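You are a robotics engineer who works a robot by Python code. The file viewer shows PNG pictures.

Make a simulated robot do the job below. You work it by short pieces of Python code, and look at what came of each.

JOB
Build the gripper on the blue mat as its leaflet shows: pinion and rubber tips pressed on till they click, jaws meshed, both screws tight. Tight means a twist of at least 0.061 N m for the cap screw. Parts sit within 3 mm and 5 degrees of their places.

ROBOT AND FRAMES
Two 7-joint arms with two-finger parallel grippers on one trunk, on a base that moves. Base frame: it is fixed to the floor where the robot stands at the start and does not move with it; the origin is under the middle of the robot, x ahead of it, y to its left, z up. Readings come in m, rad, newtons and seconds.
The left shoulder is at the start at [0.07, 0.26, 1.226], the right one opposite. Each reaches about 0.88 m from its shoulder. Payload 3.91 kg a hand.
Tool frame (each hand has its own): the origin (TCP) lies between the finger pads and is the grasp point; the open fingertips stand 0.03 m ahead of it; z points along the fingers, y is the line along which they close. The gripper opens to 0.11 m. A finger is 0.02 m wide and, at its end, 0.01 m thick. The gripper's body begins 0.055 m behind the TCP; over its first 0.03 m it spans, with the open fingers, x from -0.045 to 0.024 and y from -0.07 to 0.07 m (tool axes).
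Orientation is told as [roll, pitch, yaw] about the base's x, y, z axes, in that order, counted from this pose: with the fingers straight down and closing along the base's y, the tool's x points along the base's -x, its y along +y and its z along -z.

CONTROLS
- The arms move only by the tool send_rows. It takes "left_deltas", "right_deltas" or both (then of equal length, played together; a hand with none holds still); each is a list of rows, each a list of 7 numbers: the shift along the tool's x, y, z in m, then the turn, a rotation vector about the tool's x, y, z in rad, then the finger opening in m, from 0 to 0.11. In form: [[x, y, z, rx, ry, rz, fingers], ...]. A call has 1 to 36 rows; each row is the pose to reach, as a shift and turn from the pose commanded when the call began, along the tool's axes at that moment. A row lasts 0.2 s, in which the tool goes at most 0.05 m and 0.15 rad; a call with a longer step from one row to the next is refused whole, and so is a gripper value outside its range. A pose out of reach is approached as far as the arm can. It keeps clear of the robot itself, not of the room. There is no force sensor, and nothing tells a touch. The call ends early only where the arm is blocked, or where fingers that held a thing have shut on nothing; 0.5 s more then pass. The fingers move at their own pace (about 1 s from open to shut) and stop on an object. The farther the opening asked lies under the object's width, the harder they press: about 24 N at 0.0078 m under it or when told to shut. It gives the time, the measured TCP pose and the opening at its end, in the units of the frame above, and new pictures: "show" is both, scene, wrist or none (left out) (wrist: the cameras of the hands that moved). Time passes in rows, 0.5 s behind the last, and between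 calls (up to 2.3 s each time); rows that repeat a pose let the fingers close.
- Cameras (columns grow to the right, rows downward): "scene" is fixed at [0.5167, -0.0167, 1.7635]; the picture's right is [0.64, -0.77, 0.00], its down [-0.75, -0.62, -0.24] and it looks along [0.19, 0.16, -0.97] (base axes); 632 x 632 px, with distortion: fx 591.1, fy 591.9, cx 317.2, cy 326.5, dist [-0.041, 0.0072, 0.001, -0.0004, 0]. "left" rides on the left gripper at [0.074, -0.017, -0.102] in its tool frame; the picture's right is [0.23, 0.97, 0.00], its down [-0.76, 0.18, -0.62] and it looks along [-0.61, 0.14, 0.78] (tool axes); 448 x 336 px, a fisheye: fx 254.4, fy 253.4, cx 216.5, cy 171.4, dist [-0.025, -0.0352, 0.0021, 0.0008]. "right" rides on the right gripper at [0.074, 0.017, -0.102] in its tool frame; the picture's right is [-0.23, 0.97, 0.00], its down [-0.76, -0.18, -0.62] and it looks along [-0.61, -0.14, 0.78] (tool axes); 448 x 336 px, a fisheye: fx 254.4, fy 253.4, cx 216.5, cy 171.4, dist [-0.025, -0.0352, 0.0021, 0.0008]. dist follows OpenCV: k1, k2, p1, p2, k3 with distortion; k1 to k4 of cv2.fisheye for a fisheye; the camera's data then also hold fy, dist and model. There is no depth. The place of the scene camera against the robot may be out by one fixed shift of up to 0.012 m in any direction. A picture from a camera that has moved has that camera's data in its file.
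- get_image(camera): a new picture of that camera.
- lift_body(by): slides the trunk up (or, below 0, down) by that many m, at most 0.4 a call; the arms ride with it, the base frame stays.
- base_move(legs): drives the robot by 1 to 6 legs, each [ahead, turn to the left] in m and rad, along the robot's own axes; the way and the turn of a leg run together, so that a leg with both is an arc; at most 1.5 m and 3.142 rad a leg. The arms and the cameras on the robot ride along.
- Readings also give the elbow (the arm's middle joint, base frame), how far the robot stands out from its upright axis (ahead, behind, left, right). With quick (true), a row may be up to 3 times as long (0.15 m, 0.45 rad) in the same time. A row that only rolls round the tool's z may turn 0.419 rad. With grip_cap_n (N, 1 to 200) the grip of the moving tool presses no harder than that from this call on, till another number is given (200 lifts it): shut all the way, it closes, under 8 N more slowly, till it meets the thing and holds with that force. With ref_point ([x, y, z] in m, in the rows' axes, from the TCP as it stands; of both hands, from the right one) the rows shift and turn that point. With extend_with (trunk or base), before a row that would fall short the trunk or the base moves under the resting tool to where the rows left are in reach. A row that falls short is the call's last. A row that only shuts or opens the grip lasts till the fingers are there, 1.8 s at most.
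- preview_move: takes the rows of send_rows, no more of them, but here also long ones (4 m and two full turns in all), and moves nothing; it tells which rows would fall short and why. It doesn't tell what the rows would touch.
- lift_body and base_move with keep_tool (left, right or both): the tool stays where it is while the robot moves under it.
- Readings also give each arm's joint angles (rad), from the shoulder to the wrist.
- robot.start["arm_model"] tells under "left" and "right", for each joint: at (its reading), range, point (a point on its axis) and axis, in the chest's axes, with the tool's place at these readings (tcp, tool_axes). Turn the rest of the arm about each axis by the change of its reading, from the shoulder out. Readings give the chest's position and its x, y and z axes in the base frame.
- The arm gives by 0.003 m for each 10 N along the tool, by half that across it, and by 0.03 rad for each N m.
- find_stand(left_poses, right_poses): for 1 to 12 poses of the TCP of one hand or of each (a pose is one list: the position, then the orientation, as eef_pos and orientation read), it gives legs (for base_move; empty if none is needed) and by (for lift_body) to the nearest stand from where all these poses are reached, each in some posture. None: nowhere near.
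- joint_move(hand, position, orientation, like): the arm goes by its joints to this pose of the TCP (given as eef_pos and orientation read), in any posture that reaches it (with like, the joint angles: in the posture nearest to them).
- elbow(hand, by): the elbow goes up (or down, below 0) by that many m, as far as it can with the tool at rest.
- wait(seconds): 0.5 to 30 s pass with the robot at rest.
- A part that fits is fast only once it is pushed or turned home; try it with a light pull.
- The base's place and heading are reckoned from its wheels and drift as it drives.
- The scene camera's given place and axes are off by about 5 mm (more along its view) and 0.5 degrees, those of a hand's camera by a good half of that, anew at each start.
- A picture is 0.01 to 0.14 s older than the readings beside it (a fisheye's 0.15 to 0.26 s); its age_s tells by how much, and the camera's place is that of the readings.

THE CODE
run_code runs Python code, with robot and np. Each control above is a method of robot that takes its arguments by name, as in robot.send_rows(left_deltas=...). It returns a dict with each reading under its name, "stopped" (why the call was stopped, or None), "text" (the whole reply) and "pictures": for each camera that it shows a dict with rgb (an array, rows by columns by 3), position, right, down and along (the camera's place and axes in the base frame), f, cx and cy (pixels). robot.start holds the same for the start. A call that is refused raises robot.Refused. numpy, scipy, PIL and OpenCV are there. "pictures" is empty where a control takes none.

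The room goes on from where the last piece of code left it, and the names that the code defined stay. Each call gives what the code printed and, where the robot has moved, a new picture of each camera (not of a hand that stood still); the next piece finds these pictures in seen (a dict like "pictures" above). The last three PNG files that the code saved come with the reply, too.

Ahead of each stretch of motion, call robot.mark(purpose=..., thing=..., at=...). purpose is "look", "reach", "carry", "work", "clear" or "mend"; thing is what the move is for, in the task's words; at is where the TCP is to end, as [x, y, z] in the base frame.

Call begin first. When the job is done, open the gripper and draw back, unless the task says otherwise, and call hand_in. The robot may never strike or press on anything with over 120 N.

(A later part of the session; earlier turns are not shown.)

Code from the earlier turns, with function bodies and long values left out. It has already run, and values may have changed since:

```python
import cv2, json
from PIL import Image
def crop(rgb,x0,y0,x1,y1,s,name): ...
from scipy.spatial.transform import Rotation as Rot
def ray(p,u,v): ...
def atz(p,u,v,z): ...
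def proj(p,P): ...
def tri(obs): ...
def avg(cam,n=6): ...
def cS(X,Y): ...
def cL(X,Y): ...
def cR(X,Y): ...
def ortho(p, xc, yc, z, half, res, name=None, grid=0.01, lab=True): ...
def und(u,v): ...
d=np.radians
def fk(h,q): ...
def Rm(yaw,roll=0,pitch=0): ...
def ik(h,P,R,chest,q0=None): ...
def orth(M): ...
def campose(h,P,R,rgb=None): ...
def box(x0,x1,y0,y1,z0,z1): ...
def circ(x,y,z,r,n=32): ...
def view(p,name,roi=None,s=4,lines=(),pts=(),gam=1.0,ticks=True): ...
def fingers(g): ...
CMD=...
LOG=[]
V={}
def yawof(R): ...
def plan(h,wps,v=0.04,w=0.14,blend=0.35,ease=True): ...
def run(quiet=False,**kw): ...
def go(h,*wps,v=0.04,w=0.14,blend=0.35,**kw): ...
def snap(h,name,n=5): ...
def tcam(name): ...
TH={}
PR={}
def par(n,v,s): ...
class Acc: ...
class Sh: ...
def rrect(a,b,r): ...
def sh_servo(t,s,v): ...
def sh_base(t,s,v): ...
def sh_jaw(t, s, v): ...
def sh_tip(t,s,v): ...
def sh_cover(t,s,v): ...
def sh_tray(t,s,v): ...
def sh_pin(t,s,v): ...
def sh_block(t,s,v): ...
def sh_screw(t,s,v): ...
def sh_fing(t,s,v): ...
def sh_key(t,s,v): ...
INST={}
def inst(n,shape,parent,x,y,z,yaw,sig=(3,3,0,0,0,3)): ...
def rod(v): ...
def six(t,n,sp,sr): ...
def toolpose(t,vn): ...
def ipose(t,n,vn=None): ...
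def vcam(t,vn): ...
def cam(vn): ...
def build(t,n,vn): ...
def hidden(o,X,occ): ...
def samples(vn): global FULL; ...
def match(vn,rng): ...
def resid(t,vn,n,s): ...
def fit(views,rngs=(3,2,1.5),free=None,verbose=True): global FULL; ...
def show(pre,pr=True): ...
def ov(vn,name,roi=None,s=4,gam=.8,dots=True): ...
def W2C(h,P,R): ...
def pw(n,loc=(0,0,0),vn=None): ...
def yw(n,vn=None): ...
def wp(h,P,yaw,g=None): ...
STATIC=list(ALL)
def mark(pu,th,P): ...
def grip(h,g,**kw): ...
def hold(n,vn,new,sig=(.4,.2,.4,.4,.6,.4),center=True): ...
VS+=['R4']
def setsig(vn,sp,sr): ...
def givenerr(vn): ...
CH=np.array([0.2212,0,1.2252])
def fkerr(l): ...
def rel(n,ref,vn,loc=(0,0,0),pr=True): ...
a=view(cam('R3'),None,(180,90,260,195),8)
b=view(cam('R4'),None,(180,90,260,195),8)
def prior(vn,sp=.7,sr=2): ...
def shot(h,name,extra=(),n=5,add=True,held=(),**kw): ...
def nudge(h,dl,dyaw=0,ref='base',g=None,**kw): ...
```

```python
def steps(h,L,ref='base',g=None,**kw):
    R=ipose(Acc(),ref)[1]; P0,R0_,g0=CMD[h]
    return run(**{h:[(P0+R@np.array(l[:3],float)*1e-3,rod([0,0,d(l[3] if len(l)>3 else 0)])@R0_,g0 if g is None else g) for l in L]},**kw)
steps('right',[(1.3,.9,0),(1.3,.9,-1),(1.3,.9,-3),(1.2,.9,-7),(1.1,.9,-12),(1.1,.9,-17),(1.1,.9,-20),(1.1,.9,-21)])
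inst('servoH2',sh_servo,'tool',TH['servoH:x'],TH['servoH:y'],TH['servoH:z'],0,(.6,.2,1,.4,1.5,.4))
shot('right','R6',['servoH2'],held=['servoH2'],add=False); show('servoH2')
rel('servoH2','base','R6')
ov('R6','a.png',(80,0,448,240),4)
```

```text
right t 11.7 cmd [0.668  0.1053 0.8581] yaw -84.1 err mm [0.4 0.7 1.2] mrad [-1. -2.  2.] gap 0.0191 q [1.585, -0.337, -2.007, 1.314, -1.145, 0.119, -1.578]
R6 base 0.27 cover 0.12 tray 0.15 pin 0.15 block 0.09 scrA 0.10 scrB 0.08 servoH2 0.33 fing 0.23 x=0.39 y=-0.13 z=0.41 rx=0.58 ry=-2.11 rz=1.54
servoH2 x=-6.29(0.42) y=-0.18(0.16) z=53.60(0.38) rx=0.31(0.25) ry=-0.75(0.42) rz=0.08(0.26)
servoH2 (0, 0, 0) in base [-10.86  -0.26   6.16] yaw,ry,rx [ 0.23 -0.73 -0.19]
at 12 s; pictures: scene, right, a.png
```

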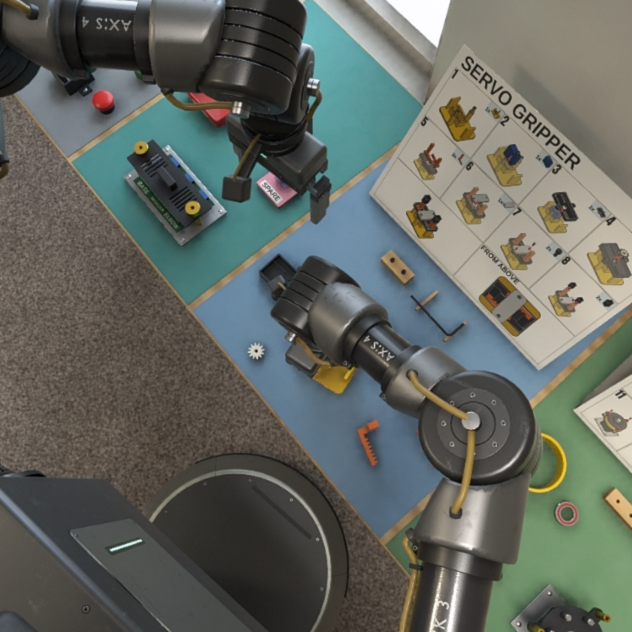

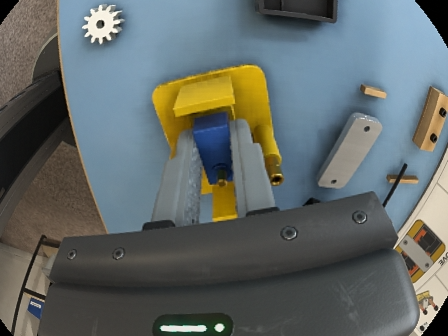

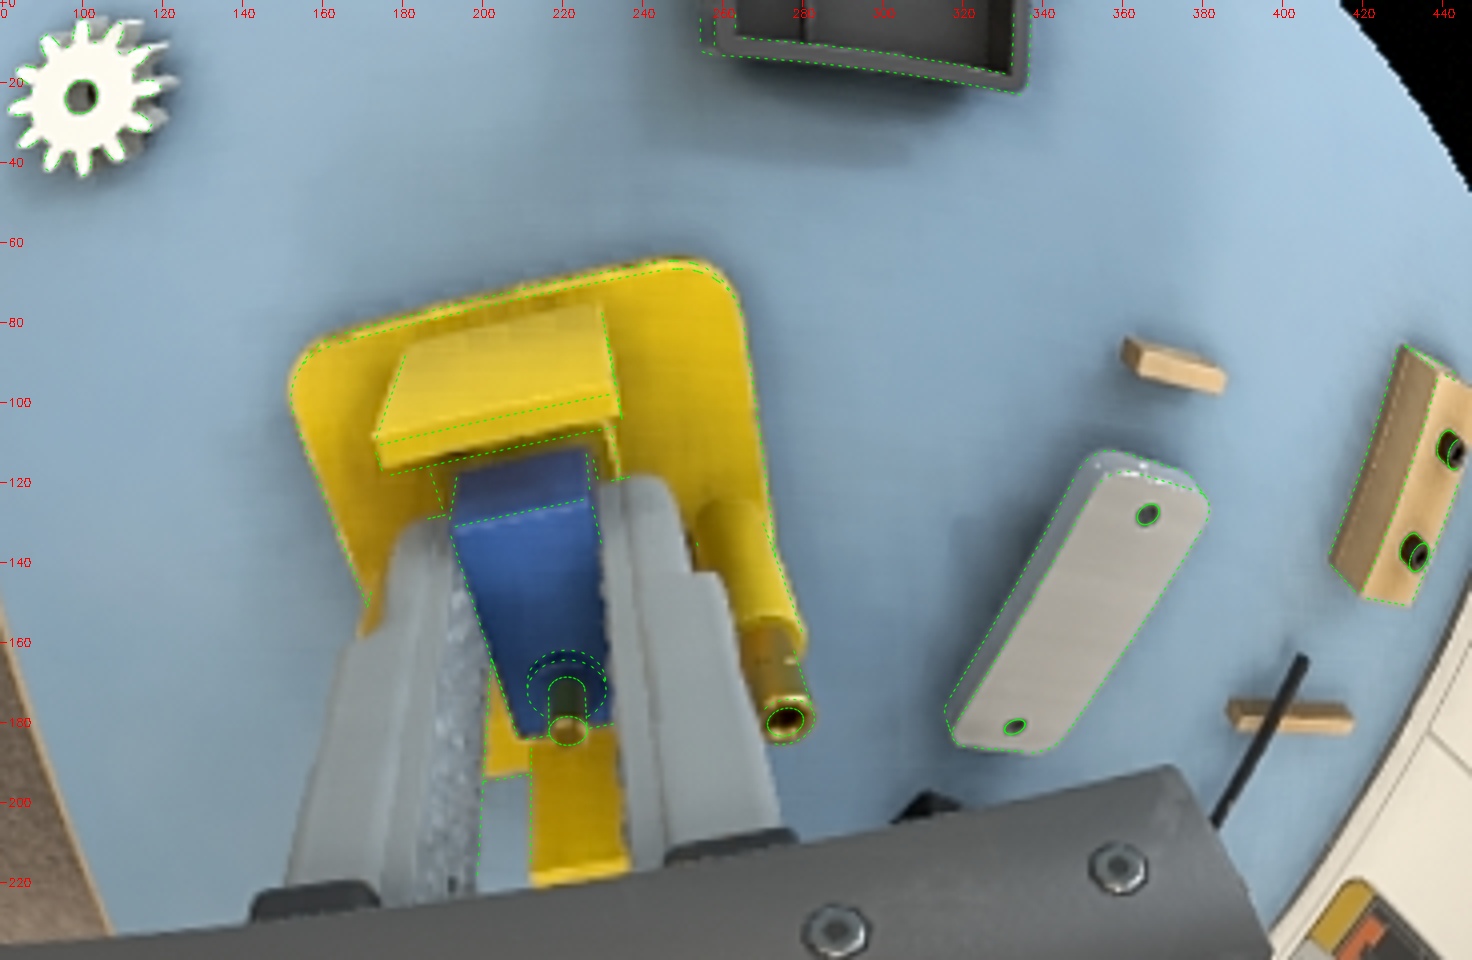

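```python
_plan=plan
def plan(h,wps,v=0.04,w=0.14,blend=0.35,ease=True,tail=(0.6,0.9,1.0)):
    pa=_plan(h,wps,v,w,blend,ease)
    if len(pa)>1 and tail:
        a,b=pa[-2],pa[-1]; rv=Rot.from_matrix(b[1]@a[1].T).as_rotvec()
        if np.linalg.norm(b[0]-a[0])>0.004 or np.linalg.norm(rv)>.02:
            pa=pa[:-1]+[(a[0]+f*(b[0]-a[0]),rod(f*rv)@a[1],b[2]) for f in tail]
    return pa
VS.append('R6')
mark('clear','servo',[640,-110,970])
grip('right',0.027)
pr_=plan('right',[(CMD['right'][0]+[0,0,0.085],None,0.027),([0.64,-0.11,0.97],Rm(d(-28)),0.03)])
G=pw('tray',(0,0,33))
run(right=pr_[:4],quiet=True)
mark('reach','black guide tray',G)
run(right=pr_[4:],left=plan('left',[wp('left',G+[0,0,55],yw('tray'),0.096)]))
inst('servoB',sh_servo,'base',-10,0,5,0,(.4,.4,.6,.3,.3,.5)); STATIC.append('servoB')
shot('left','L2',held=['servoB']); shot('right','R7')
fit(VS,(2,1.5,1.2),verbose=False); print(TH['tz'],TH['post'])
for k in['vL2','vR7','RH','Mleft','Mright','servoB','y','tray','b','base','f']: show(k)
ov('L2','a.png',(60,0,400,240),4); ov('R7','b.png',(100,0,448,240),4)
```

```text
right t 12.5 cmd [0.668  0.1053 0.8581] yaw -84.1 err mm [ 0.8 -0.3 -0.5] mrad [ 2. -6.  2.] gap 0.0273 q [1.583, -0.339, -2.009, 1.314, -1.143, 0.115, -1.576]
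left t 17.3 cmd [0.7302 0.2238 0.8872] yaw -95.9 err mm [ 0.1 -1.6 -0.5] mrad [-5.  4. -3.] gap 0.0959 q [1.745, 0.469, -2.157, 1.801, -1.04, 0.045, 1.197]
right t 17.3 cmd [ 0.64 -0.11  0.97] yaw -28.0 err mm [ 1.9 -0.3 -1.1] mrad [ 0. -1.  1.] gap 0.0301 q [1.89, 0.246, -1.979, 2.119, -1.134, 0.099, -2.398]
L2 base 0.39 cover 0.09 tray 0.20 pin 0.16 fing 0.19 x=-0.37 y=-1.31 z=-0.92 rx=-6.41 ry=1.75 rz=1.59
R7 base 0.52 jawA 0.23 jawB 0.18 tipA 0.37 tipB 0.25 cover 0.16 tray 0.38 block 0.09 scrA 0.22 scrB 0.11 servoB 0.54 fing 0.28 x=0.66 y=-1.15 z=-1.74 rx=-2.00 ry=-2.01 rz=0.11
799.280053612813 30.215277866102525
vL2 x=-0.06(0.47) y=-1.49(0.49) z=-0.59(0.52) rx=-4.95(1.76) ry=3.46(1.67) rz=-0.45(1.40)
vR7 x=1.10(0.35) y=-0.93(0.37) z=-1.70(0.36) rx=-1.42(1.35) ry=-1.77(1.34) rz=0.53(0.93)
RH x=-1.02(0.52) y=-0.11(0.54) z=0.43(0.59) rx=0.58(1.06) ry=-0.55(1.08) rz=-0.11(1.27)
Mleft x=0.19(0.23) y=0.99(0.26) z=0.20(0.41) rx=-0.53(1.32) ry=-1.50(1.72) rz=1.50(1.43)
Mright x=4.25(0.23) y=1.60(0.19) z=-0.10(0.39) rx=-1.69(0.97) ry=-4.98(1.34) rz=-0.51(1.21)
servoB x=-10.32(0.32) y=0.01(0.27) z=5.41(0.48) rx=-0.00(0.28) ry=-0.13(0.28) rz=-0.01(0.45)
y a=50.00(0.11) b=24.55(0.07) h=13.68(0.24) w=3.04(0.04) f=2.01(0.39) hr=6.29(0.10) er=7.78(0.08) eh=13.88(0.31) ei=4.52(0.08)
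tray x=730.40(0.47) y=223.78(0.45) z=0.00 rx=0.00 ry=0.00 rz=-95.99(0.10)
b t=5.40(0.19) a=50.01(0.10) b=38.15(0.08) r=10.34(0.26) pc=-10.07(0.11) pa=20.14(0.15) pb=10.35(0.09) pw=3.49(0.10) ph=25.77(0.30) H=42.75(0.19) w0=41.19(0.09) w1=45.81(0.10) wb=16.05(0.06) r1=6.32(0.07) r2=4.15(0.08) top=58.26(0.22) r3=2.62(0.10)
base x=669.48(0.46) y=88.54(0.48) z=0.00 rx=0.00 ry=0.00 rz=-84.09(0.10)
f g=0.67(0.08) w=9.83(0.06) z=30.51(0.32)
at 17 s; pictures: scene, right, left, a.png, b.png
```

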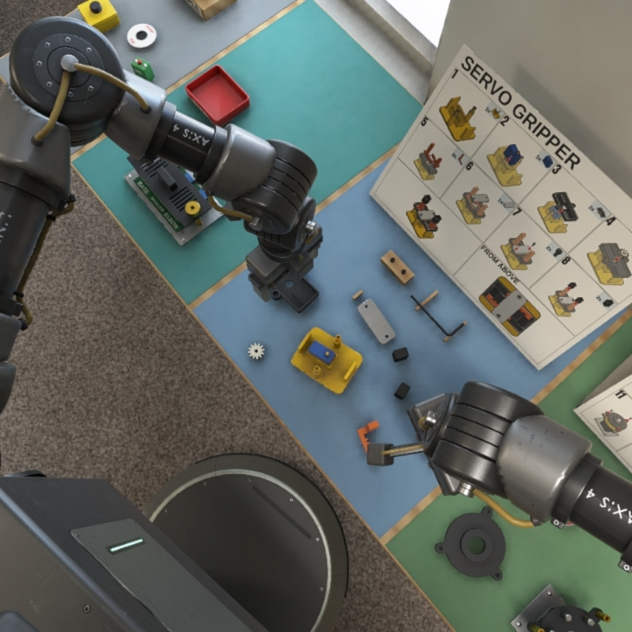

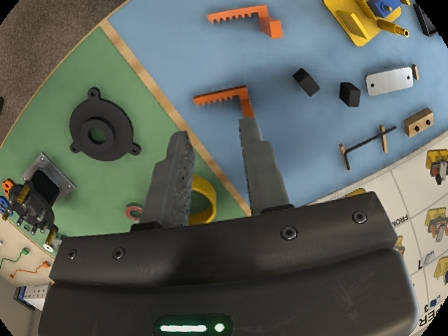

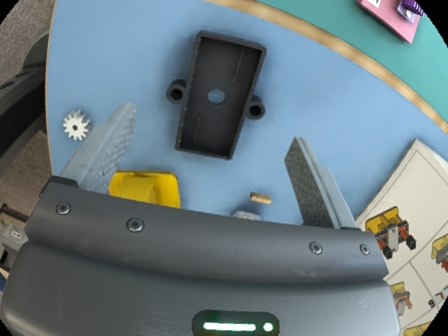

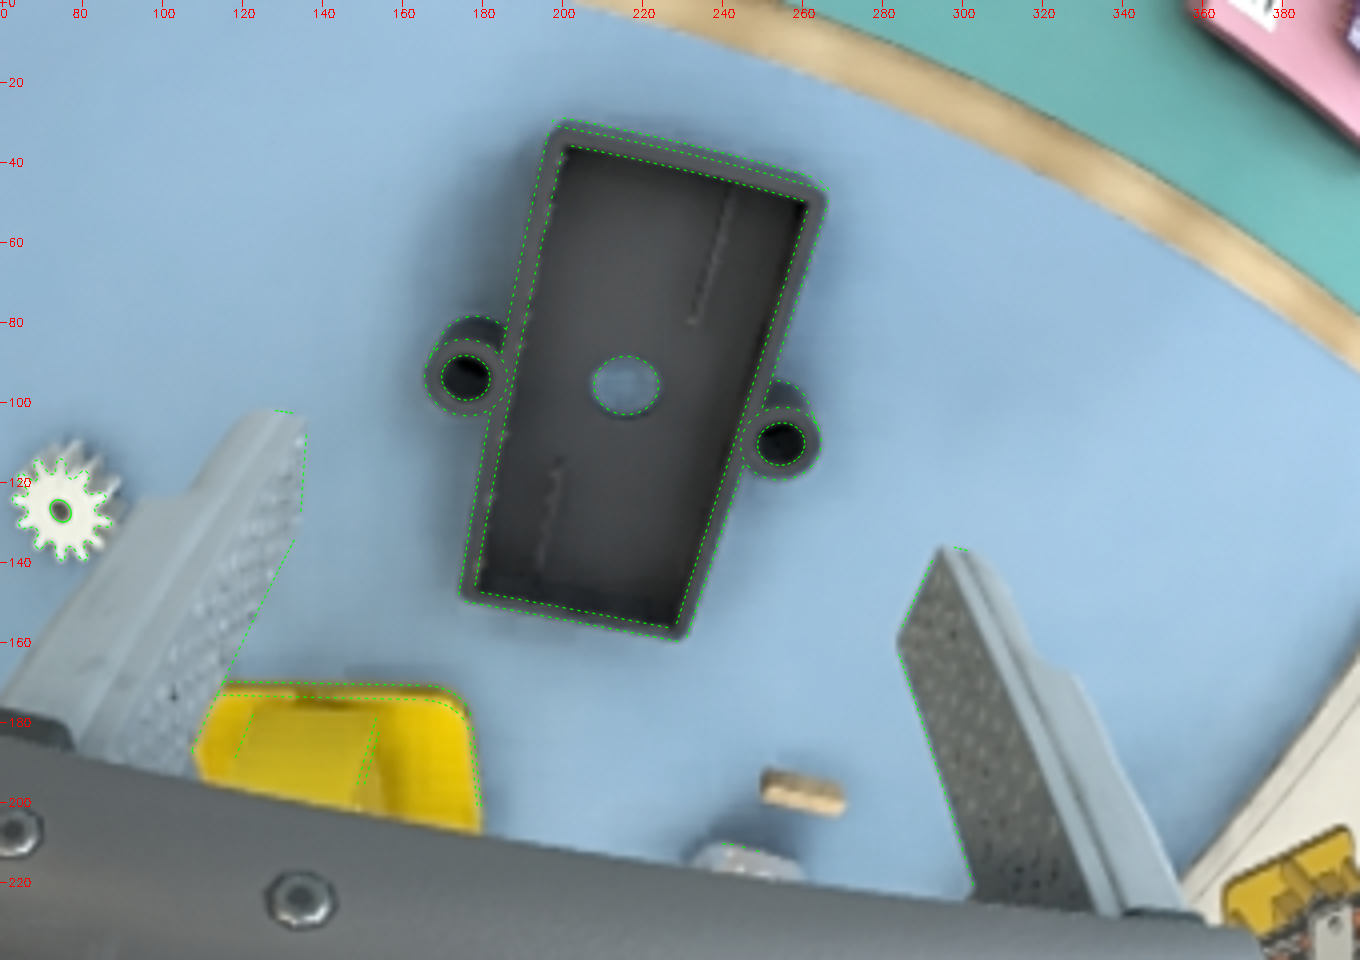

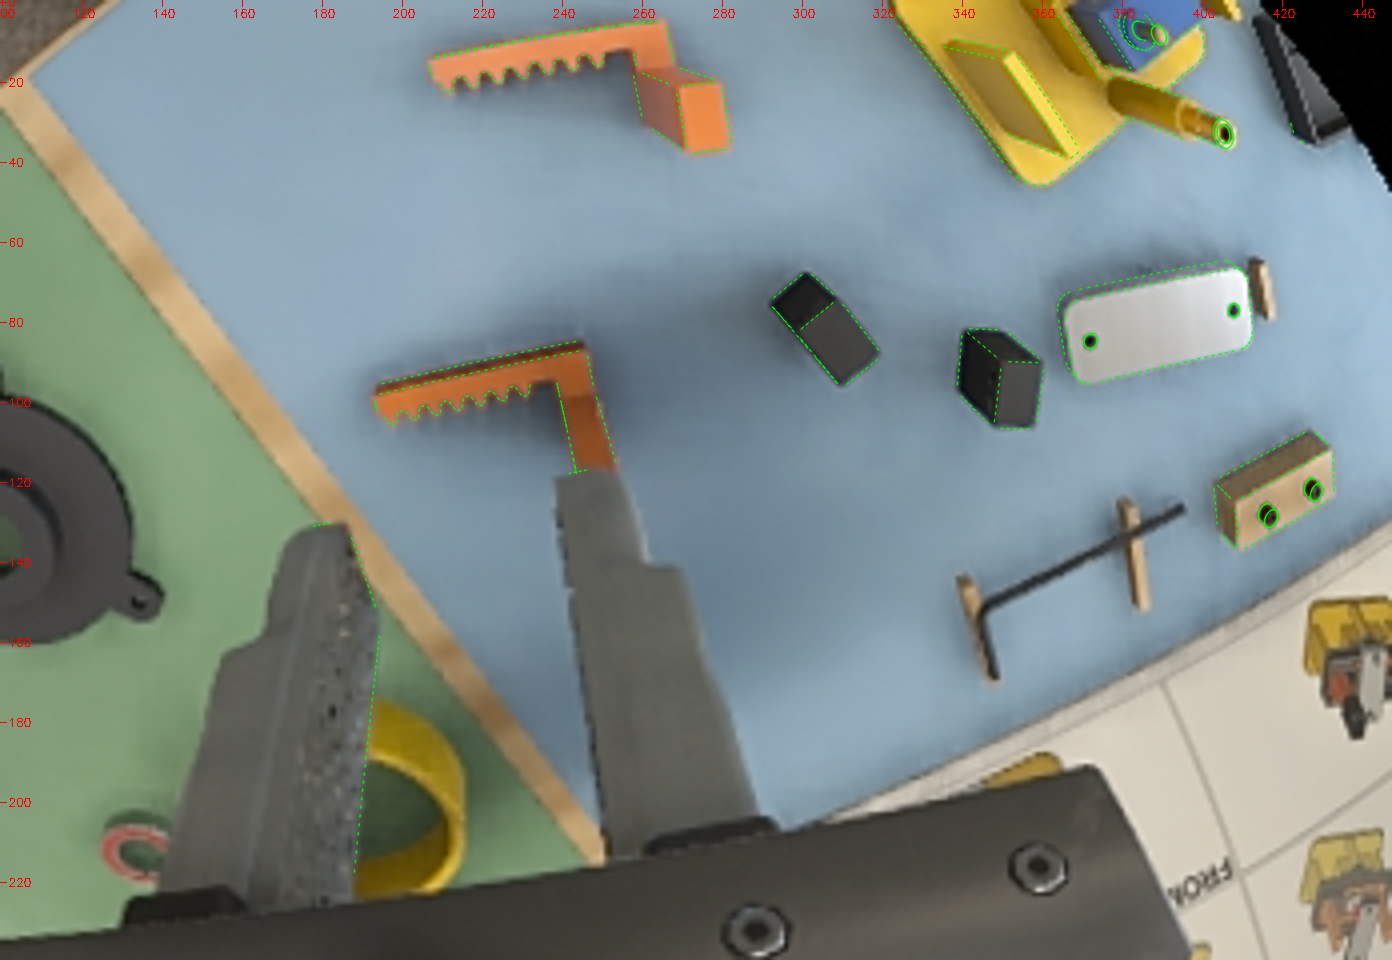

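```python
G=pw('tray',(0,0,33.5))
go('left',wp('left',G+[0,.5,0],yw('tray'),0.088),v=0.025)
shot('left','L3'); fit(VS,(1.5,1.2),verbose=False)
for k in['vL3','Mleft','y']: show(k)
hold('tray','L3','trayH',(.5,.3,.5,.5,1.5,1))
grip('left',0.066)
shot('left','L4',['trayH'],held=['trayH'],add=False); show('trayH')
ov('L4','a.png',(60,0,400,240),4)
```

```text
left t 18.6 cmd [0.7304 0.2243 0.8328] yaw -96.0 err mm [ 0.5 -2.2 -0.7] mrad [ 2. -4.  0.] gap 0.0884 q [1.63, 0.447, -2.178, 1.719, -0.988, -0.031, 1.148]
L3 tray 0.32 pin 0.64 fing 0.40 x=-1.09 y=-1.99 z=0.68 rx=1.81 ry=-7.63 rz=-1.26
vL3 x=-0.64(0.38) y=-1.95(0.40) z=0.35(0.43) rx=2.33(1.65) ry=-4.10(1.45) rz=-0.88(1.26)
Mleft x=0.20(0.21) y=1.03(0.24) z=0.05(0.40) rx=-0.08(1.18) ry=-1.13(1.54) rz=1.54(1.31)
y a=50.08(0.10) b=24.59(0.06) h=13.43(0.19) w=3.04(0.03) f=1.70(0.27) hr=6.26(0.07) er=7.88(0.06) eh=13.56(0.22) ei=4.57(0.05)
held [ 1.3622  0.8311 34.3286] 0.0911598390753435
left t 19.3 cmd [0.7304 0.2243 0.8328] yaw -96.0 err mm [ 0.5 -2.2 -0.8] mrad [ 2. -2.  0.] gap 0.075 q [1.63, 0.447, -2.178, 1.717, -0.988, -0.03, 1.147]
L4 pin 0.52 trayH 0.41 fing 0.30 x=0.77 y=-2.17 z=-0.99 rx=1.81 ry=-2.47 rz=0.32
trayH x=1.24(0.14) y=0.48(0.07) z=32.95(0.16) rx=-0.78(0.33) ry=0.40(0.21) rz=0.06(0.08)
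at 19 s; pictures: scene, left, a.png
```

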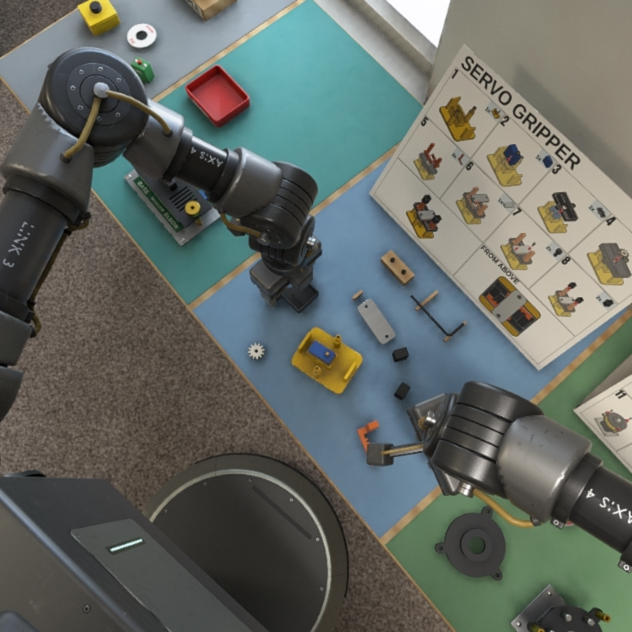

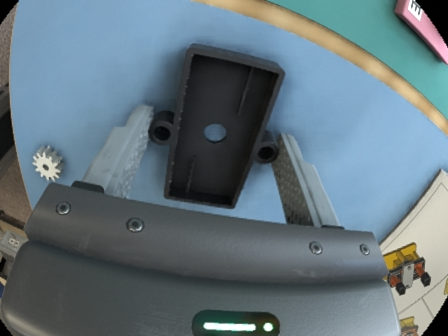

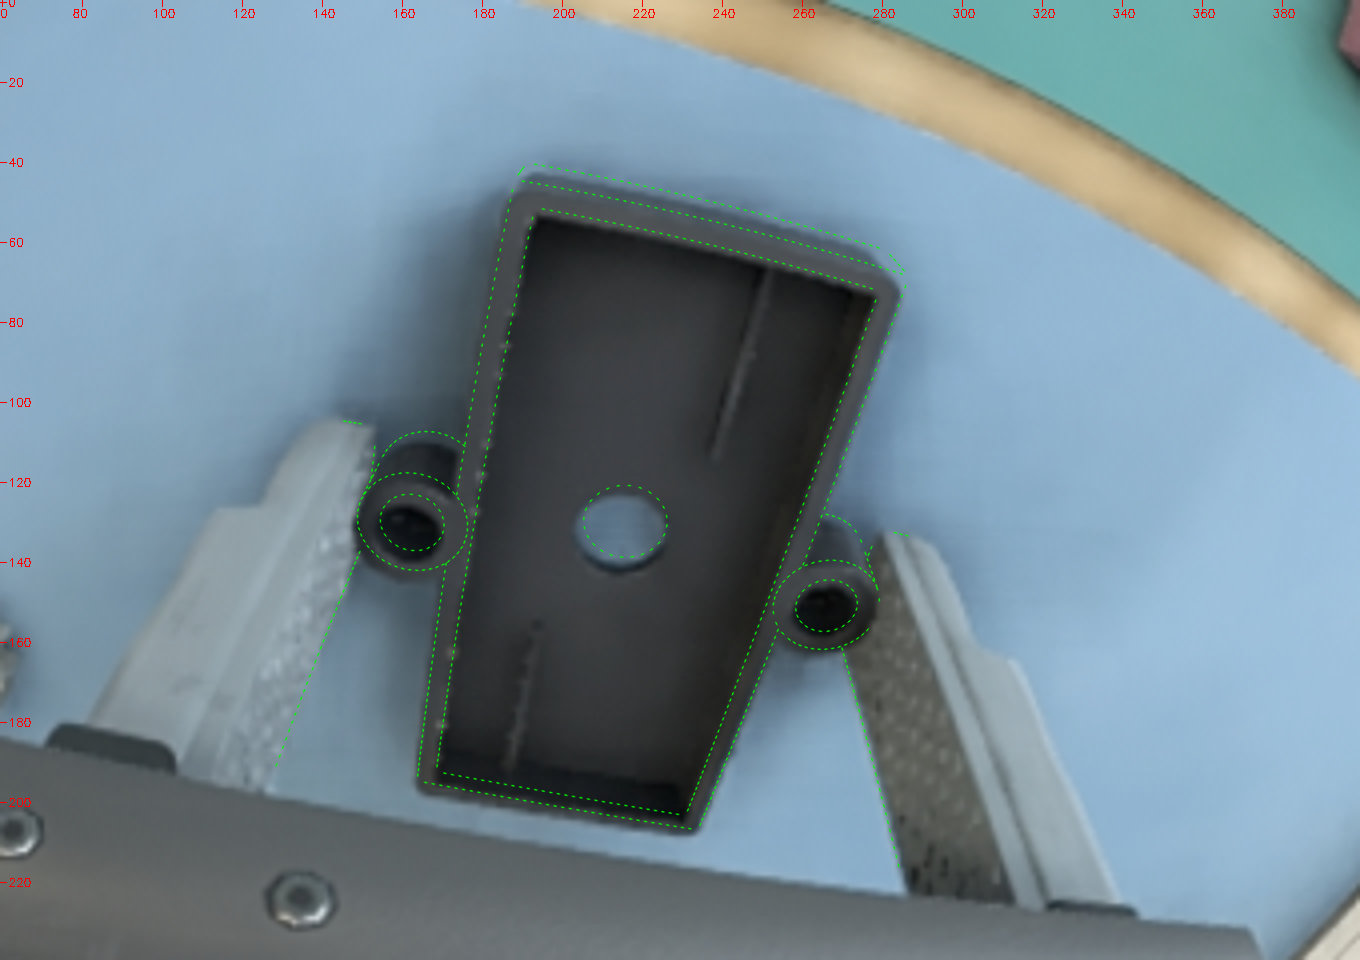

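```python
_samples=samples; COARSE=0
def samples(vn):
    S=_samples(vn)
    if COARSE:
        v=V[vn]
        if 'gx' not in v:
            f=v['rgb'].astype(np.float32); v['gx']=cv2.Scharr(f,-1,1,0)/32; v['gy']=cv2.Scharr(f,-1,0,1)/32
        sh=np.arange(-COARSE,COARSE+.1,.5); SH=np.stack(np.meshgrid(sh,sh),-1).reshape(-1,2)
        for n,s in S.items():
            if n=='fing' or len(s['u'])<12: continue
            Q=(s['u'][None]+SH[:,None]).astype(np.float32)
            gx=cv2.remap(v['gx'],Q[...,0],Q[...,1],cv2.INTER_LINEAR); gy=cv2.remap(v['gy'],Q[...,0],Q[...,1],cv2.INTER_LINEAR)
            g=np.linalg.norm(gx*s['n'][None,:,:1]+gy*s['n'][None,:,1:],axis=2)
            sc=(np.minimum(g,50)*s['w0']).sum(1)*np.exp(-.5*(SH**2).sum(1)/(3*COARSE)**2); s['u']=s['u']+SH[sc.argmax()]
    return S
def cfit(vn,held=(),c=4,view_=True):
    global COARSE
    fr=lambda k:k.split(':')[0] in (['v'+vn] if view_ else [])+list(held)
    COARSE=c
    try: fit([vn],(2,2),free=fr,verbose=False)
    finally: COARSE=0
    fit([vn],(2,1.5,1.2),free=fr)
def shot(h,name,extra=(),n=5,add=True,held=(),**kw):
    p=avg(h,n); l=[l for l in LOG if l[0]==h][-1]
    V[name]=dict(h=h,P=CMD[h][0].copy(),R=CMD[h][1].copy(),given=p,rgb=p['rgb'],gap=l[5][h+'_finger_gap'],objs=STATIC+list(extra)+['fing'],log=l,**kw); cam(name); prior(name)
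    for k in('x','y','z','rx','ry','rz'): TH['v'+name+':'+k]=PR['v'+name+':'+k][0]
    cfit(name,held)
    if add and name not in VS: VS.append(name)
def sh_tray(t,s,v):
    a,b,h,w,f=t('y.a',50),t('y.b',24),t('y.h',16,3),t('y.w',2.5),t('y.f',3)
    s.prism(rrect(a,b,t('y.cr',3,.5)),0,h,occ=False,sil=True); s.rect(-a+w,a-w,-b+w,b-w,h); s.ring(0,0,t('y.hr',7),f)
    r=t('y.hr')
    for g in(1,-1):
        s.box(g*r,g*(a-2),-b+1,b-1,0,f,edges=''); s.box(-r,r,g*r*.8,g*(b-1),0,f,edges='')
        s.box(-a+2,a-2,g*b,g*(b-w),0,h,edges=''); s.box(g*a,g*(a-w),-b+2,b-2,0,h,edges='')
        y=g*t('post',31); s.cyl(0,y,t('y.er',7),0,t('y.eh',16,3)); s.ring(0,y,t('y.ei',4.5),t('y.eh'))
for n in('tray','trayH'): INST[n]=(sh_tray,INST[n][1])
par('y.f',3,.7);par('y.h',14,1.5);par('y.eh',15,1.5)
cfit('L3'); fit(VS,(2,1.5,1.5,1.2),verbose=False)
cfit('L4',['trayH'])
for k in['vL2','vL3','Mleft','y','trayH']: show(k)
P,R=toolpose(Acc(),'L3'); print('tray in tool',R.T@(pw('tray')-P),TH['tz'],TH['post'])
Image.fromarray(np.hstack([ov(vn,None,(130,30,300,220),5,.6) for vn in('L3','L4')])).save('a.png')
```

```text
L3 tray 0.28 pin 0.16 fing 0.34 x=-0.85 y=-1.92 z=1.18 rx=4.63 ry=-8.82 rz=0.09
L4 pin 0.10 trayH 0.23 fing 0.28 x=0.40 y=-0.81 z=-1.89 rx=2.31 ry=-3.43 rz=-1.21
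vL2 x=0.40(0.39) y=-1.53(0.41) z=-1.22(0.43) rx=-5.75(1.66) ry=2.88(1.50) rz=-0.17(1.22)
vL3 x=-0.70(0.38) y=-1.91(0.40) z=0.42(0.43) rx=2.79(1.65) ry=-4.81(1.44) rz=-0.47(1.25)
Mleft x=0.15(0.21) y=0.97(0.24) z=-0.03(0.40) rx=-0.18(1.18) ry=-0.59(1.54) rz=1.25(1.31)
y a=50.12(0.10) b=24.57(0.06) h=13.48(0.18) w=3.07(0.03) f=1.86(0.26) hr=6.25(0.07) er=7.89(0.06) eh=13.62(0.21) ei=4.57(0.05) cr=3.04(0.22)
trayH x=0.39(0.06) y=0.02(0.04) z=31.74(0.10) rx=0.62(0.17) ry=-0.46(0.11) rz=-0.02(0.06)
tray in tool [ 1.3185  0.8858 34.4921] 798.7176793002591 30.192800238177494
at 19 s; pictures: a.png
```

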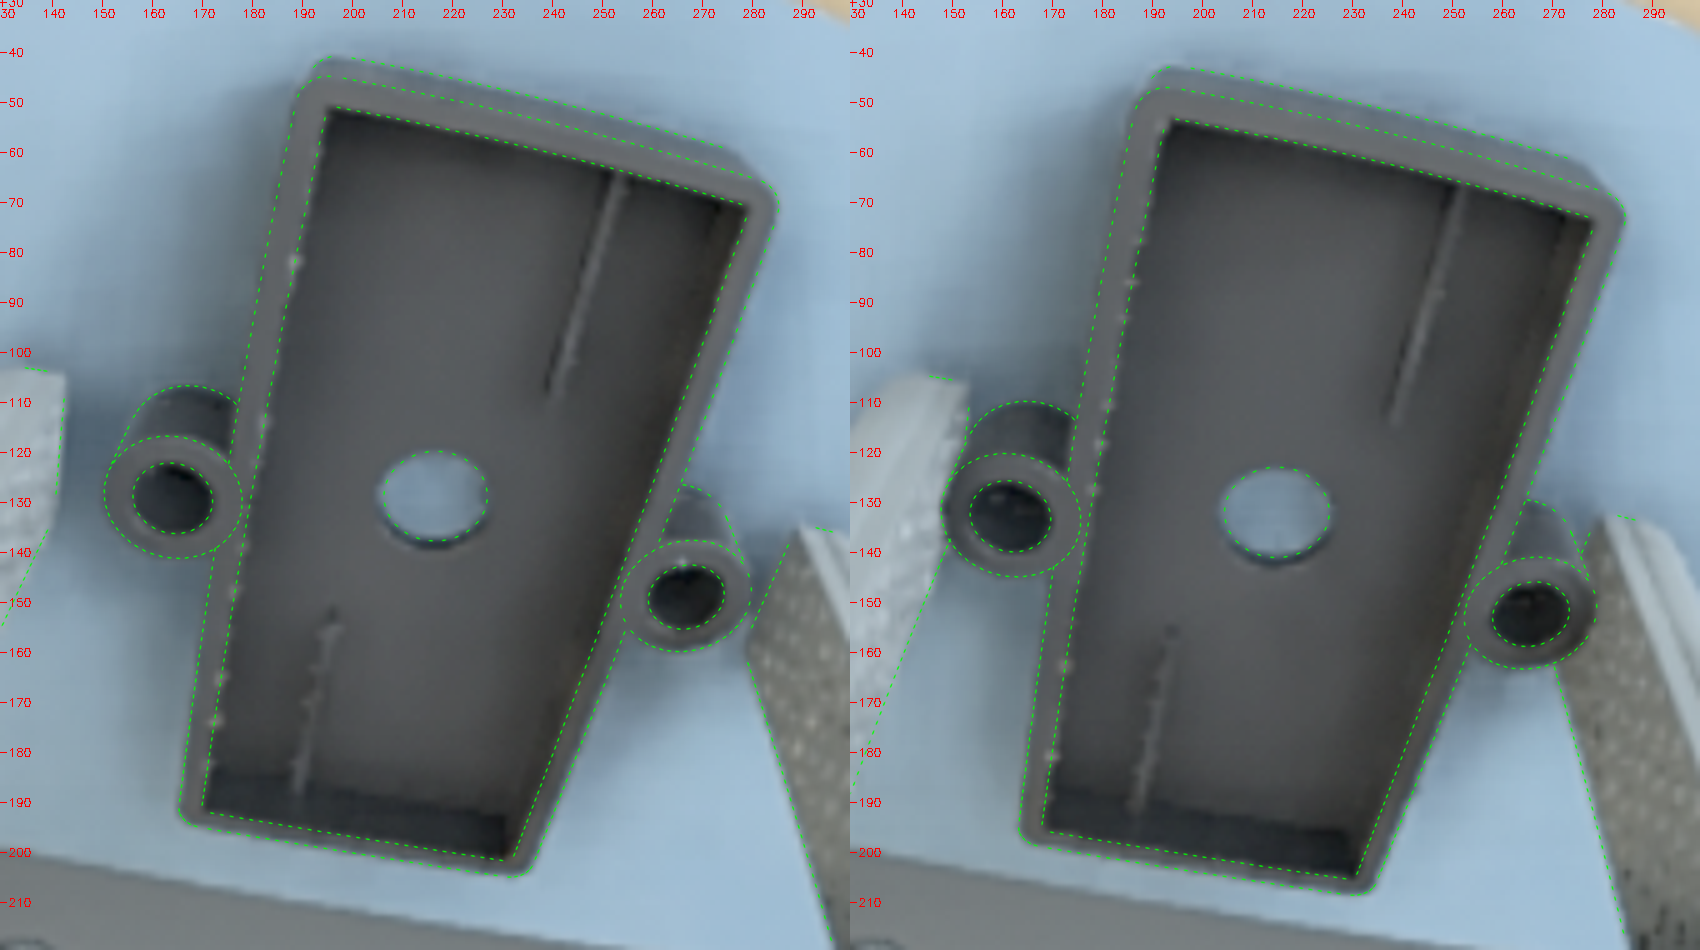

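```python
for vn in('R2','R3','R4','R5','R6','R7','L2','L3'): setsig(vn,1.5,3)
T=pw('base',(0.4,0,58.3+31.8+7))
mark('carry','black guide tray',T-[0,0,23])
go('left',wp('left',G+[0,0,75],-95),wp('left',T+[0,0,14],yw('base')),wp('left',T,yw('base')),v=0.035)
for k,s_ in zip(('x','y','z','rx','ry','rz'),(.3,.2,.4,.5,2,1)): par('trayH:'+k,TH['trayH:'+k],s_)
shot('left','L5a',['trayH'],held=['trayH'],add=False); show('trayH'); rel('trayH','base','L5a')
r=robot.get_image(camera='left'); print(r['text'],r['pictures']['left']['age_s'])
```

```text
left t 21.8 cmd [0.6699 0.088  0.8958] yaw -84.1 err mm [ 2.2 -1.1 -1.8] mrad [ 4.  2. -3.] gap 0.075 q [1.695, 0.187, -2.004, 1.902, -1.147, -0.012, 1.791]
L5a base 0.30 jawA 0.38 tipA 0.35 tipB 0.29 cover 0.14 block 0.10 scrA 0.14 scrB 0.15 servoB 0.57 trayH 0.22 fing 0.24 x=-0.17 y=-2.65 z=-2.14 rx=3.83 ry=1.26 rz=-1.01
trayH x=0.44(0.05) y=0.08(0.04) z=31.51(0.09) rx=0.42(0.17) ry=-0.24(0.11) rz=0.08(0.05)
trayH (0, 0, 0) in base [ 2.45 -0.39 63.45] yaw,ry,rx [ 0.02 -0.01 -0.47]
taken 0.241
at 22 s; pictures: scene, left
```

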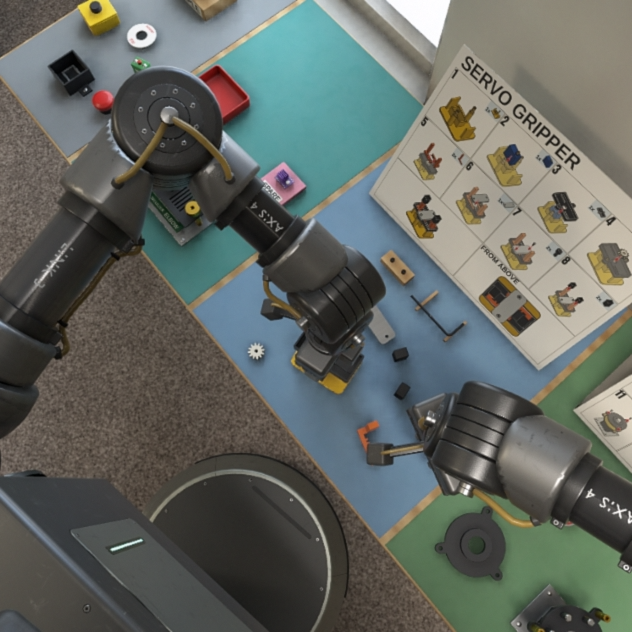

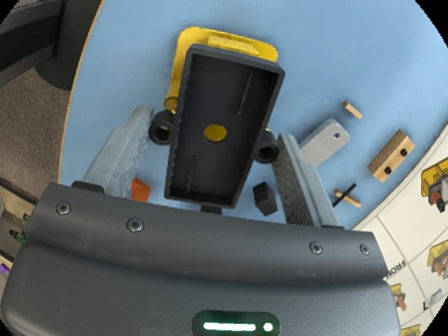

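```python
r=robot.get_image(camera='left'); print(r['text'],r['pictures']['left']['age_s'])
shot('left','L5',['trayH'],held=['trayH'],add=False); show('trayH'); rel('trayH','base','L5')
ov('L5','a.png',(0,0,448,240),3.5,.6)
```

```text
taken 0.241
L5 base 0.30 jawA 0.38 tipB 0.24 cover 0.14 block 0.11 scrA 0.14 scrB 0.17 servoB 0.61 trayH 0.22 fing 0.26 x=-0.16 y=-2.65 z=-2.13 rx=3.76 ry=1.37 rz=-1.04
trayH x=0.44(0.05) y=0.08(0.04) z=31.51(0.09) rx=0.41(0.17) ry=-0.24(0.11) rz=0.08(0.05)
trayH (0, 0, 0) in base [ 2.46 -0.38 63.46] yaw,ry,rx [ 0.02 -0.02 -0.47]
at 22 s; pictures: a.png
```

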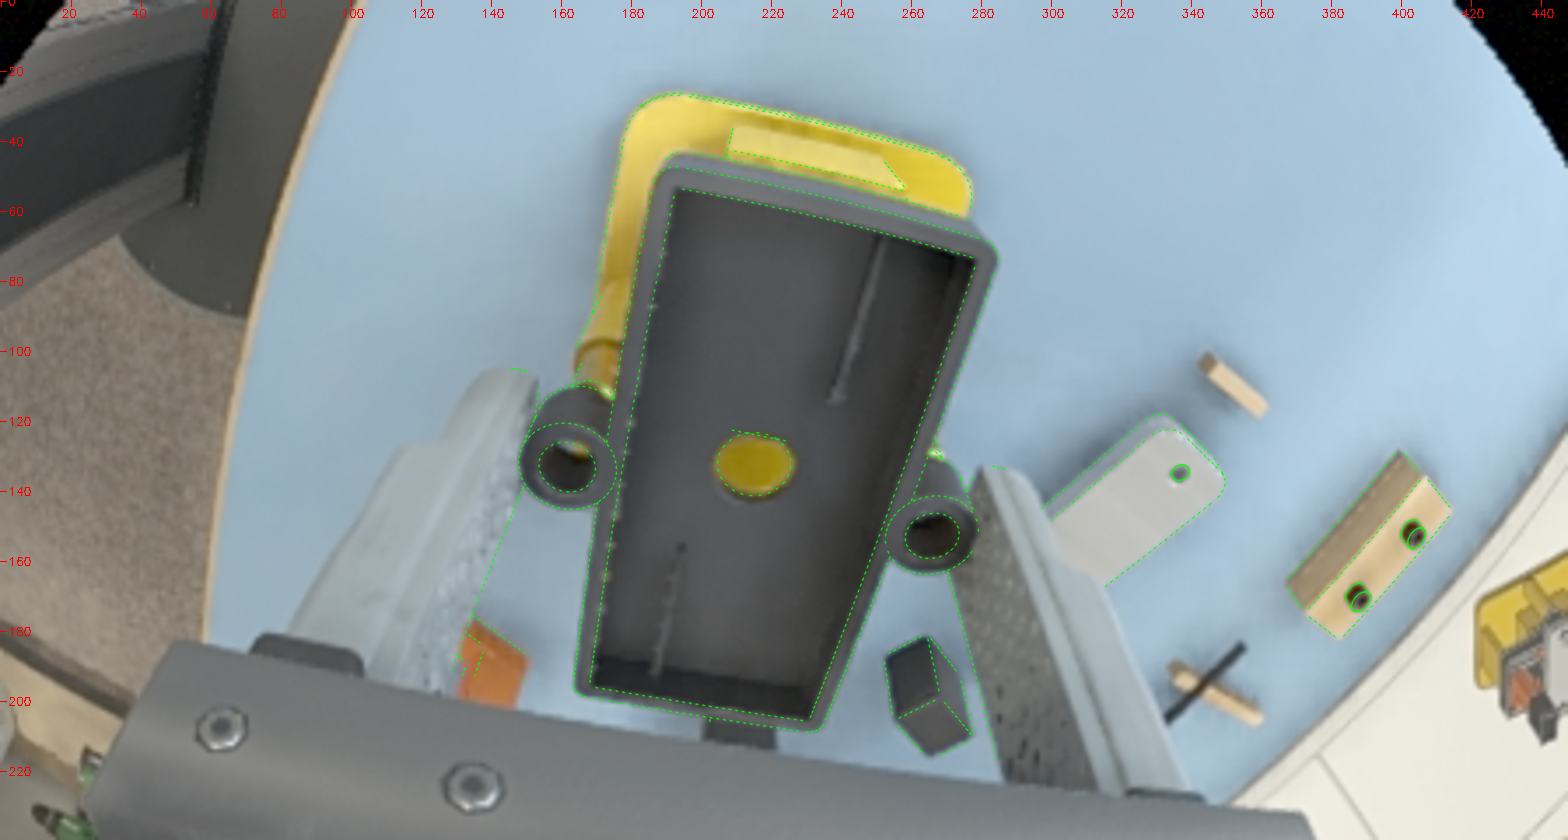

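```python
def settle(h,s=0.5):
    r=robot.wait(seconds=s); e=np.array(r[h+'_eef_pos']); o=r[h+'_orientation']; Rr=Rm(o[2],o[0],o[1])
    LOG.append((h,CMD[h][0].copy(),CMD[h][1].copy(),e,Rr,r)); print('settled',r['t'],((e-CMD[h][0])*1e3).round(1),(Rot.from_matrix(Rr@CMD[h][1].T).as_rotvec()*1e3).round(0))
settle('left')
shot('left','L5',['trayH'],held=['trayH']); fit(VS,(1.5,1.2),verbose=False)
for k in['vL5','Mleft','RH','trayH','base']: show(k)
rel('trayH','base','L5')
print(givenerr('L5'),fkerr(LOG[-1]))
ov('L5','a.png',(140,20,300,180),7,.6)
```

```text
settled 22.3 [ 2.7 -1.1 -1.4] [ 4.  2. -3.]
L5 base 0.28 jawA 0.36 tipB 0.23 cover 0.21 block 0.10 scrA 0.14 scrB 0.15 servoB 0.63 trayH 0.21 fing 0.24 x=0.74 y=-2.17 z=-2.77 rx=2.97 ry=1.02 rz=-0.90
vL5 x=1.20(0.43) y=-1.69(0.43) z=-2.13(0.48) rx=3.17(1.56) ry=1.39(1.32) rz=-1.47(1.20)
Mleft x=0.16(0.20) y=0.79(0.21) z=0.20(0.34) rx=-0.95(1.02) ry=-1.26(1.38) rz=0.42(1.23)
RH x=-0.25(0.59) y=0.07(0.60) z=0.42(0.62) rx=0.25(1.14) ry=-0.45(1.15) rz=0.44(1.28)
trayH x=0.34(0.15) y=0.06(0.06) z=31.64(0.29) rx=0.38(0.17) ry=-0.26(0.14) rz=0.13(0.09)
base x=670.35(0.42) y=88.77(0.43) z=0.00 rx=0.00 ry=0.00 rz=-84.10(0.10)
trayH (0, 0, 0) in base [ 2.12  0.55 62.75] yaw,ry,rx [ 0.04 -0.07 -0.44]
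(array([ 2.1, -2. , -0.7]), array([ 0.6,  1.7, -3.1])) (array([ 1.6125,  0.3318, -0.1582]), array([1.048 , 0.3421, 0.4341]))
at 22 s; pictures: scene, a.png
```

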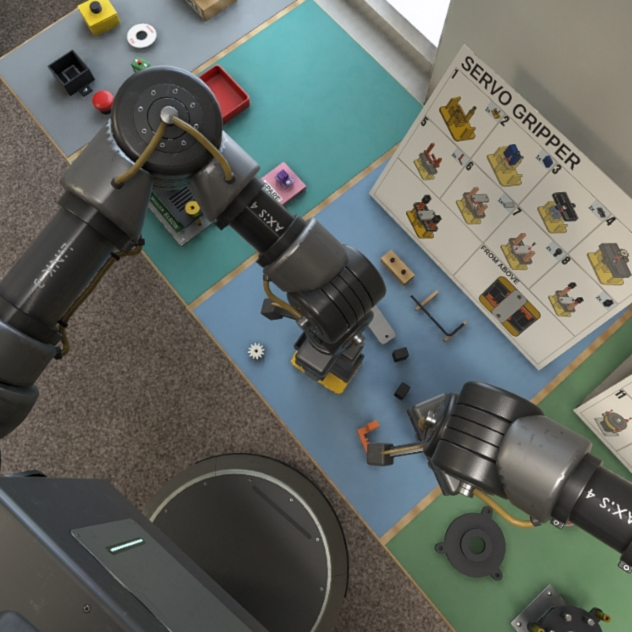

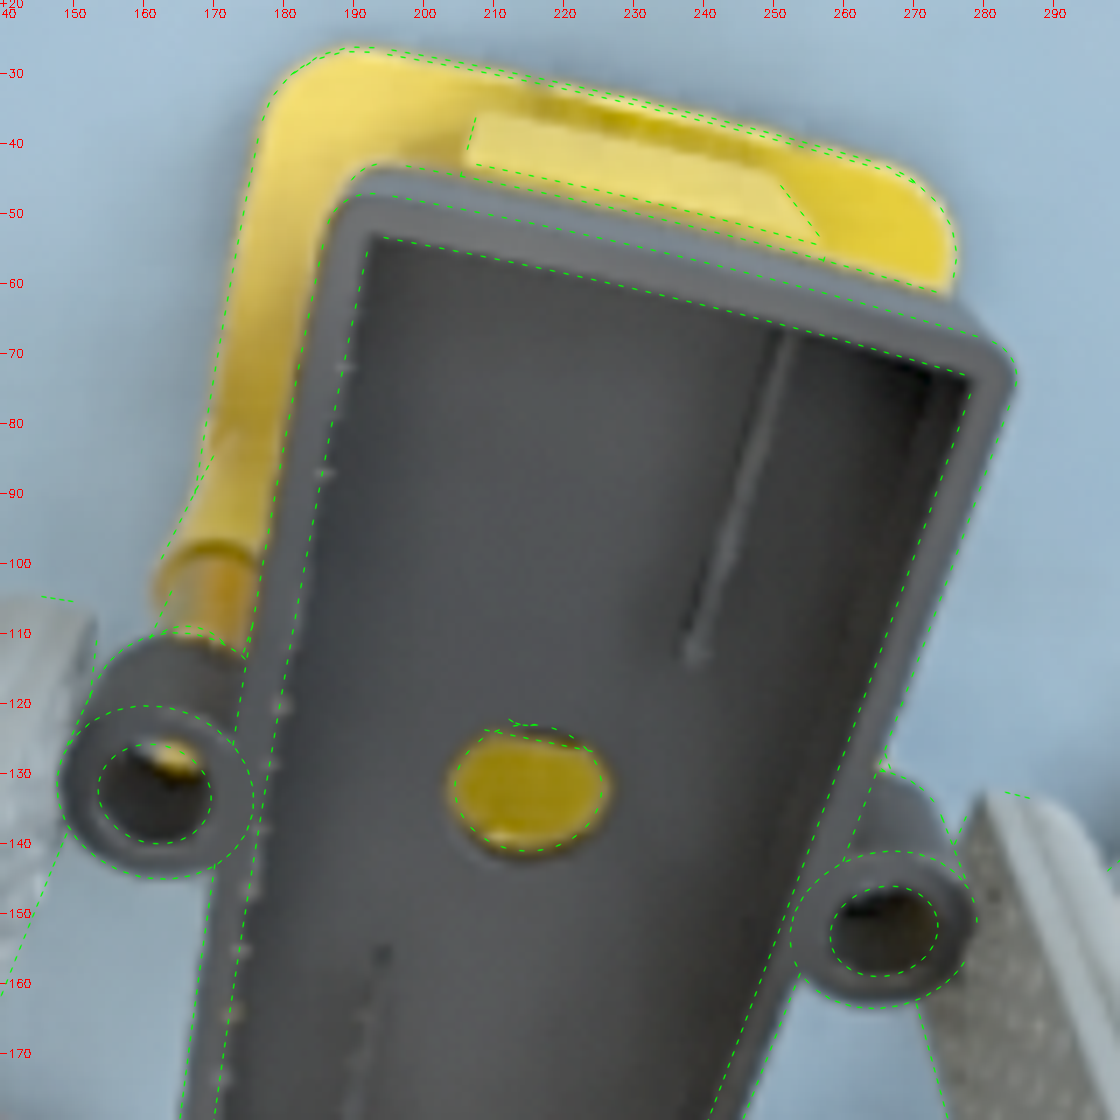

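```python
steps('left',[(-1.5,-.4,-1.5),(-2.1,-.55,-3)]); settle('left')
shot('left','L6',['trayH']); rel('trayH','base','L6')
ov('L6','a.png',(140,20,300,180),6,.6)
```

```text
left t 23.0 cmd [0.6692 0.09   0.8928] yaw -84.1 err mm [ 0.1 -1.2 -0.8] mrad [ 4.  2. -3.] gap 0.075 q [1.689, 0.19, -2.005, 1.904, -1.145, -0.019, 1.789]
settled 23.5 [ 0.1 -1.2 -0.8] [ 4.  2. -3.]
L6 base 0.31 jawA 0.36 tipA 0.14 tipB 0.25 cover 0.19 block 0.10 scrA 0.13 scrB 0.13 servoB 0.35 trayH 0.22 fing 0.17 x=0.68 y=-1.99 z=-1.72 rx=3.87 ry=1.14 rz=-1.54
trayH (0, 0, 0) in base [ 0.25 -0.54 60.16] yaw,ry,rx [ 0.04 -0.03 -0.42]
at 23 s; pictures: scene, a.png
```

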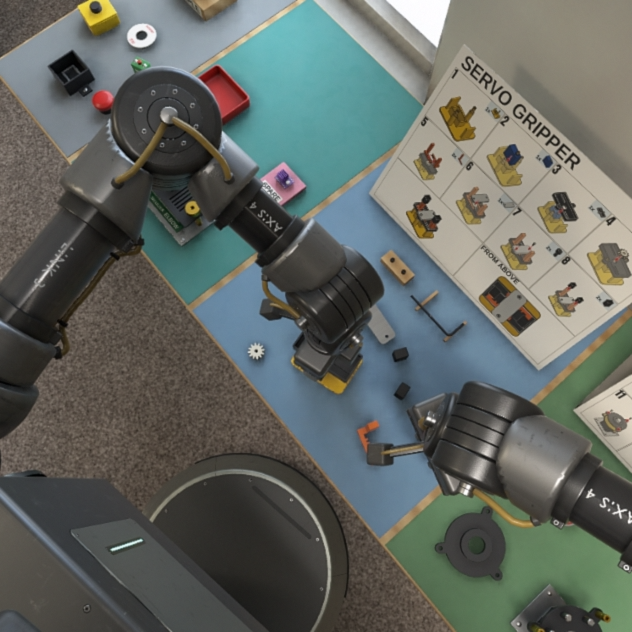

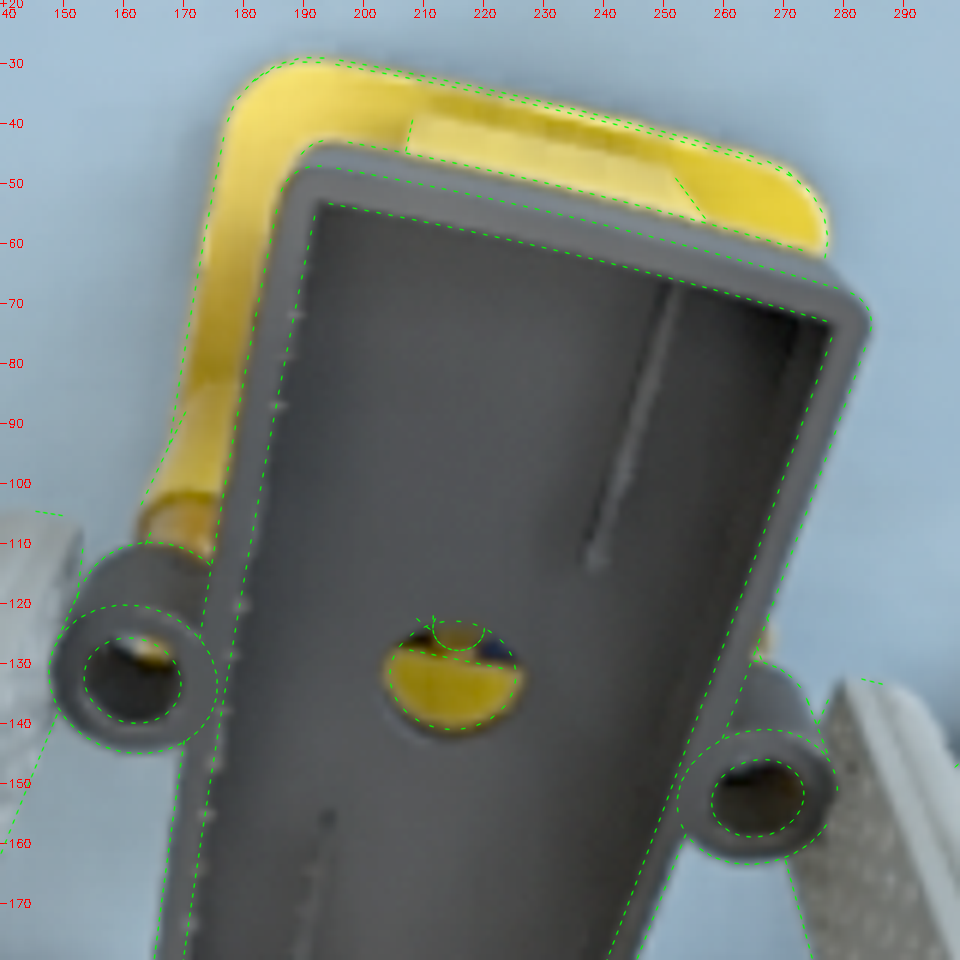

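```python
steps('left',[(-.25,.5,-.7),(-.25,.5,-2),(-.25,.5,-4),(-.25,.5,-6.5)]); settle('left')
def reheld(n,new,sig=(.6,.3,1.5,1,2,1)):
    inst(new,INST[n][0],'tool',TH[n+':x'],TH[n+':y'],TH[n+':z'],TH[n+':rz'],sig)
    for k in('rx','ry'): TH[new+':'+k]=PR[new+':'+k][0]=TH[n+':'+k]
reheld('trayH','trayH2')
shot('left','L7',['trayH2'],held=['trayH2'],add=False); show('trayH2'); l,a=rel('trayH2','base','L7')
ov('L7','a.png',(140,20,300,180),6,.6)
```

```text
left t 24.5 cmd [0.6696 0.0903 0.8863] yaw -84.1 err mm [-0.4 -2.1  0.3] mrad [ 2.  0. -3.] gap 0.075 q [1.681, 0.19, -2.009, 1.899, -1.141, -0.028, 1.784]
settled 25.0 [-0.4 -2.1  0.3] [ 2.  0. -3.]
L7 base 0.35 jawA 0.28 tipA 0.35 tipB 0.23 cover 0.16 block 0.10 scrA 0.11 scrB 0.10 servoB 0.34 trayH2 0.20 fing 0.19 x=0.39 y=-1.82 z=0.10 rx=3.04 ry=-0.80 rz=-0.38
trayH2 x=0.34(0.06) y=0.06(0.04) z=31.65(0.09) rx=0.40(0.17) ry=-0.26(0.11) rz=0.13(0.05)
trayH2 (0, 0, 0) in base [-0.16 -0.25 55.48] yaw,ry,rx [ 0.11 -0.09 -0.34]
at 25 s; pictures: scene, left, a.png
```

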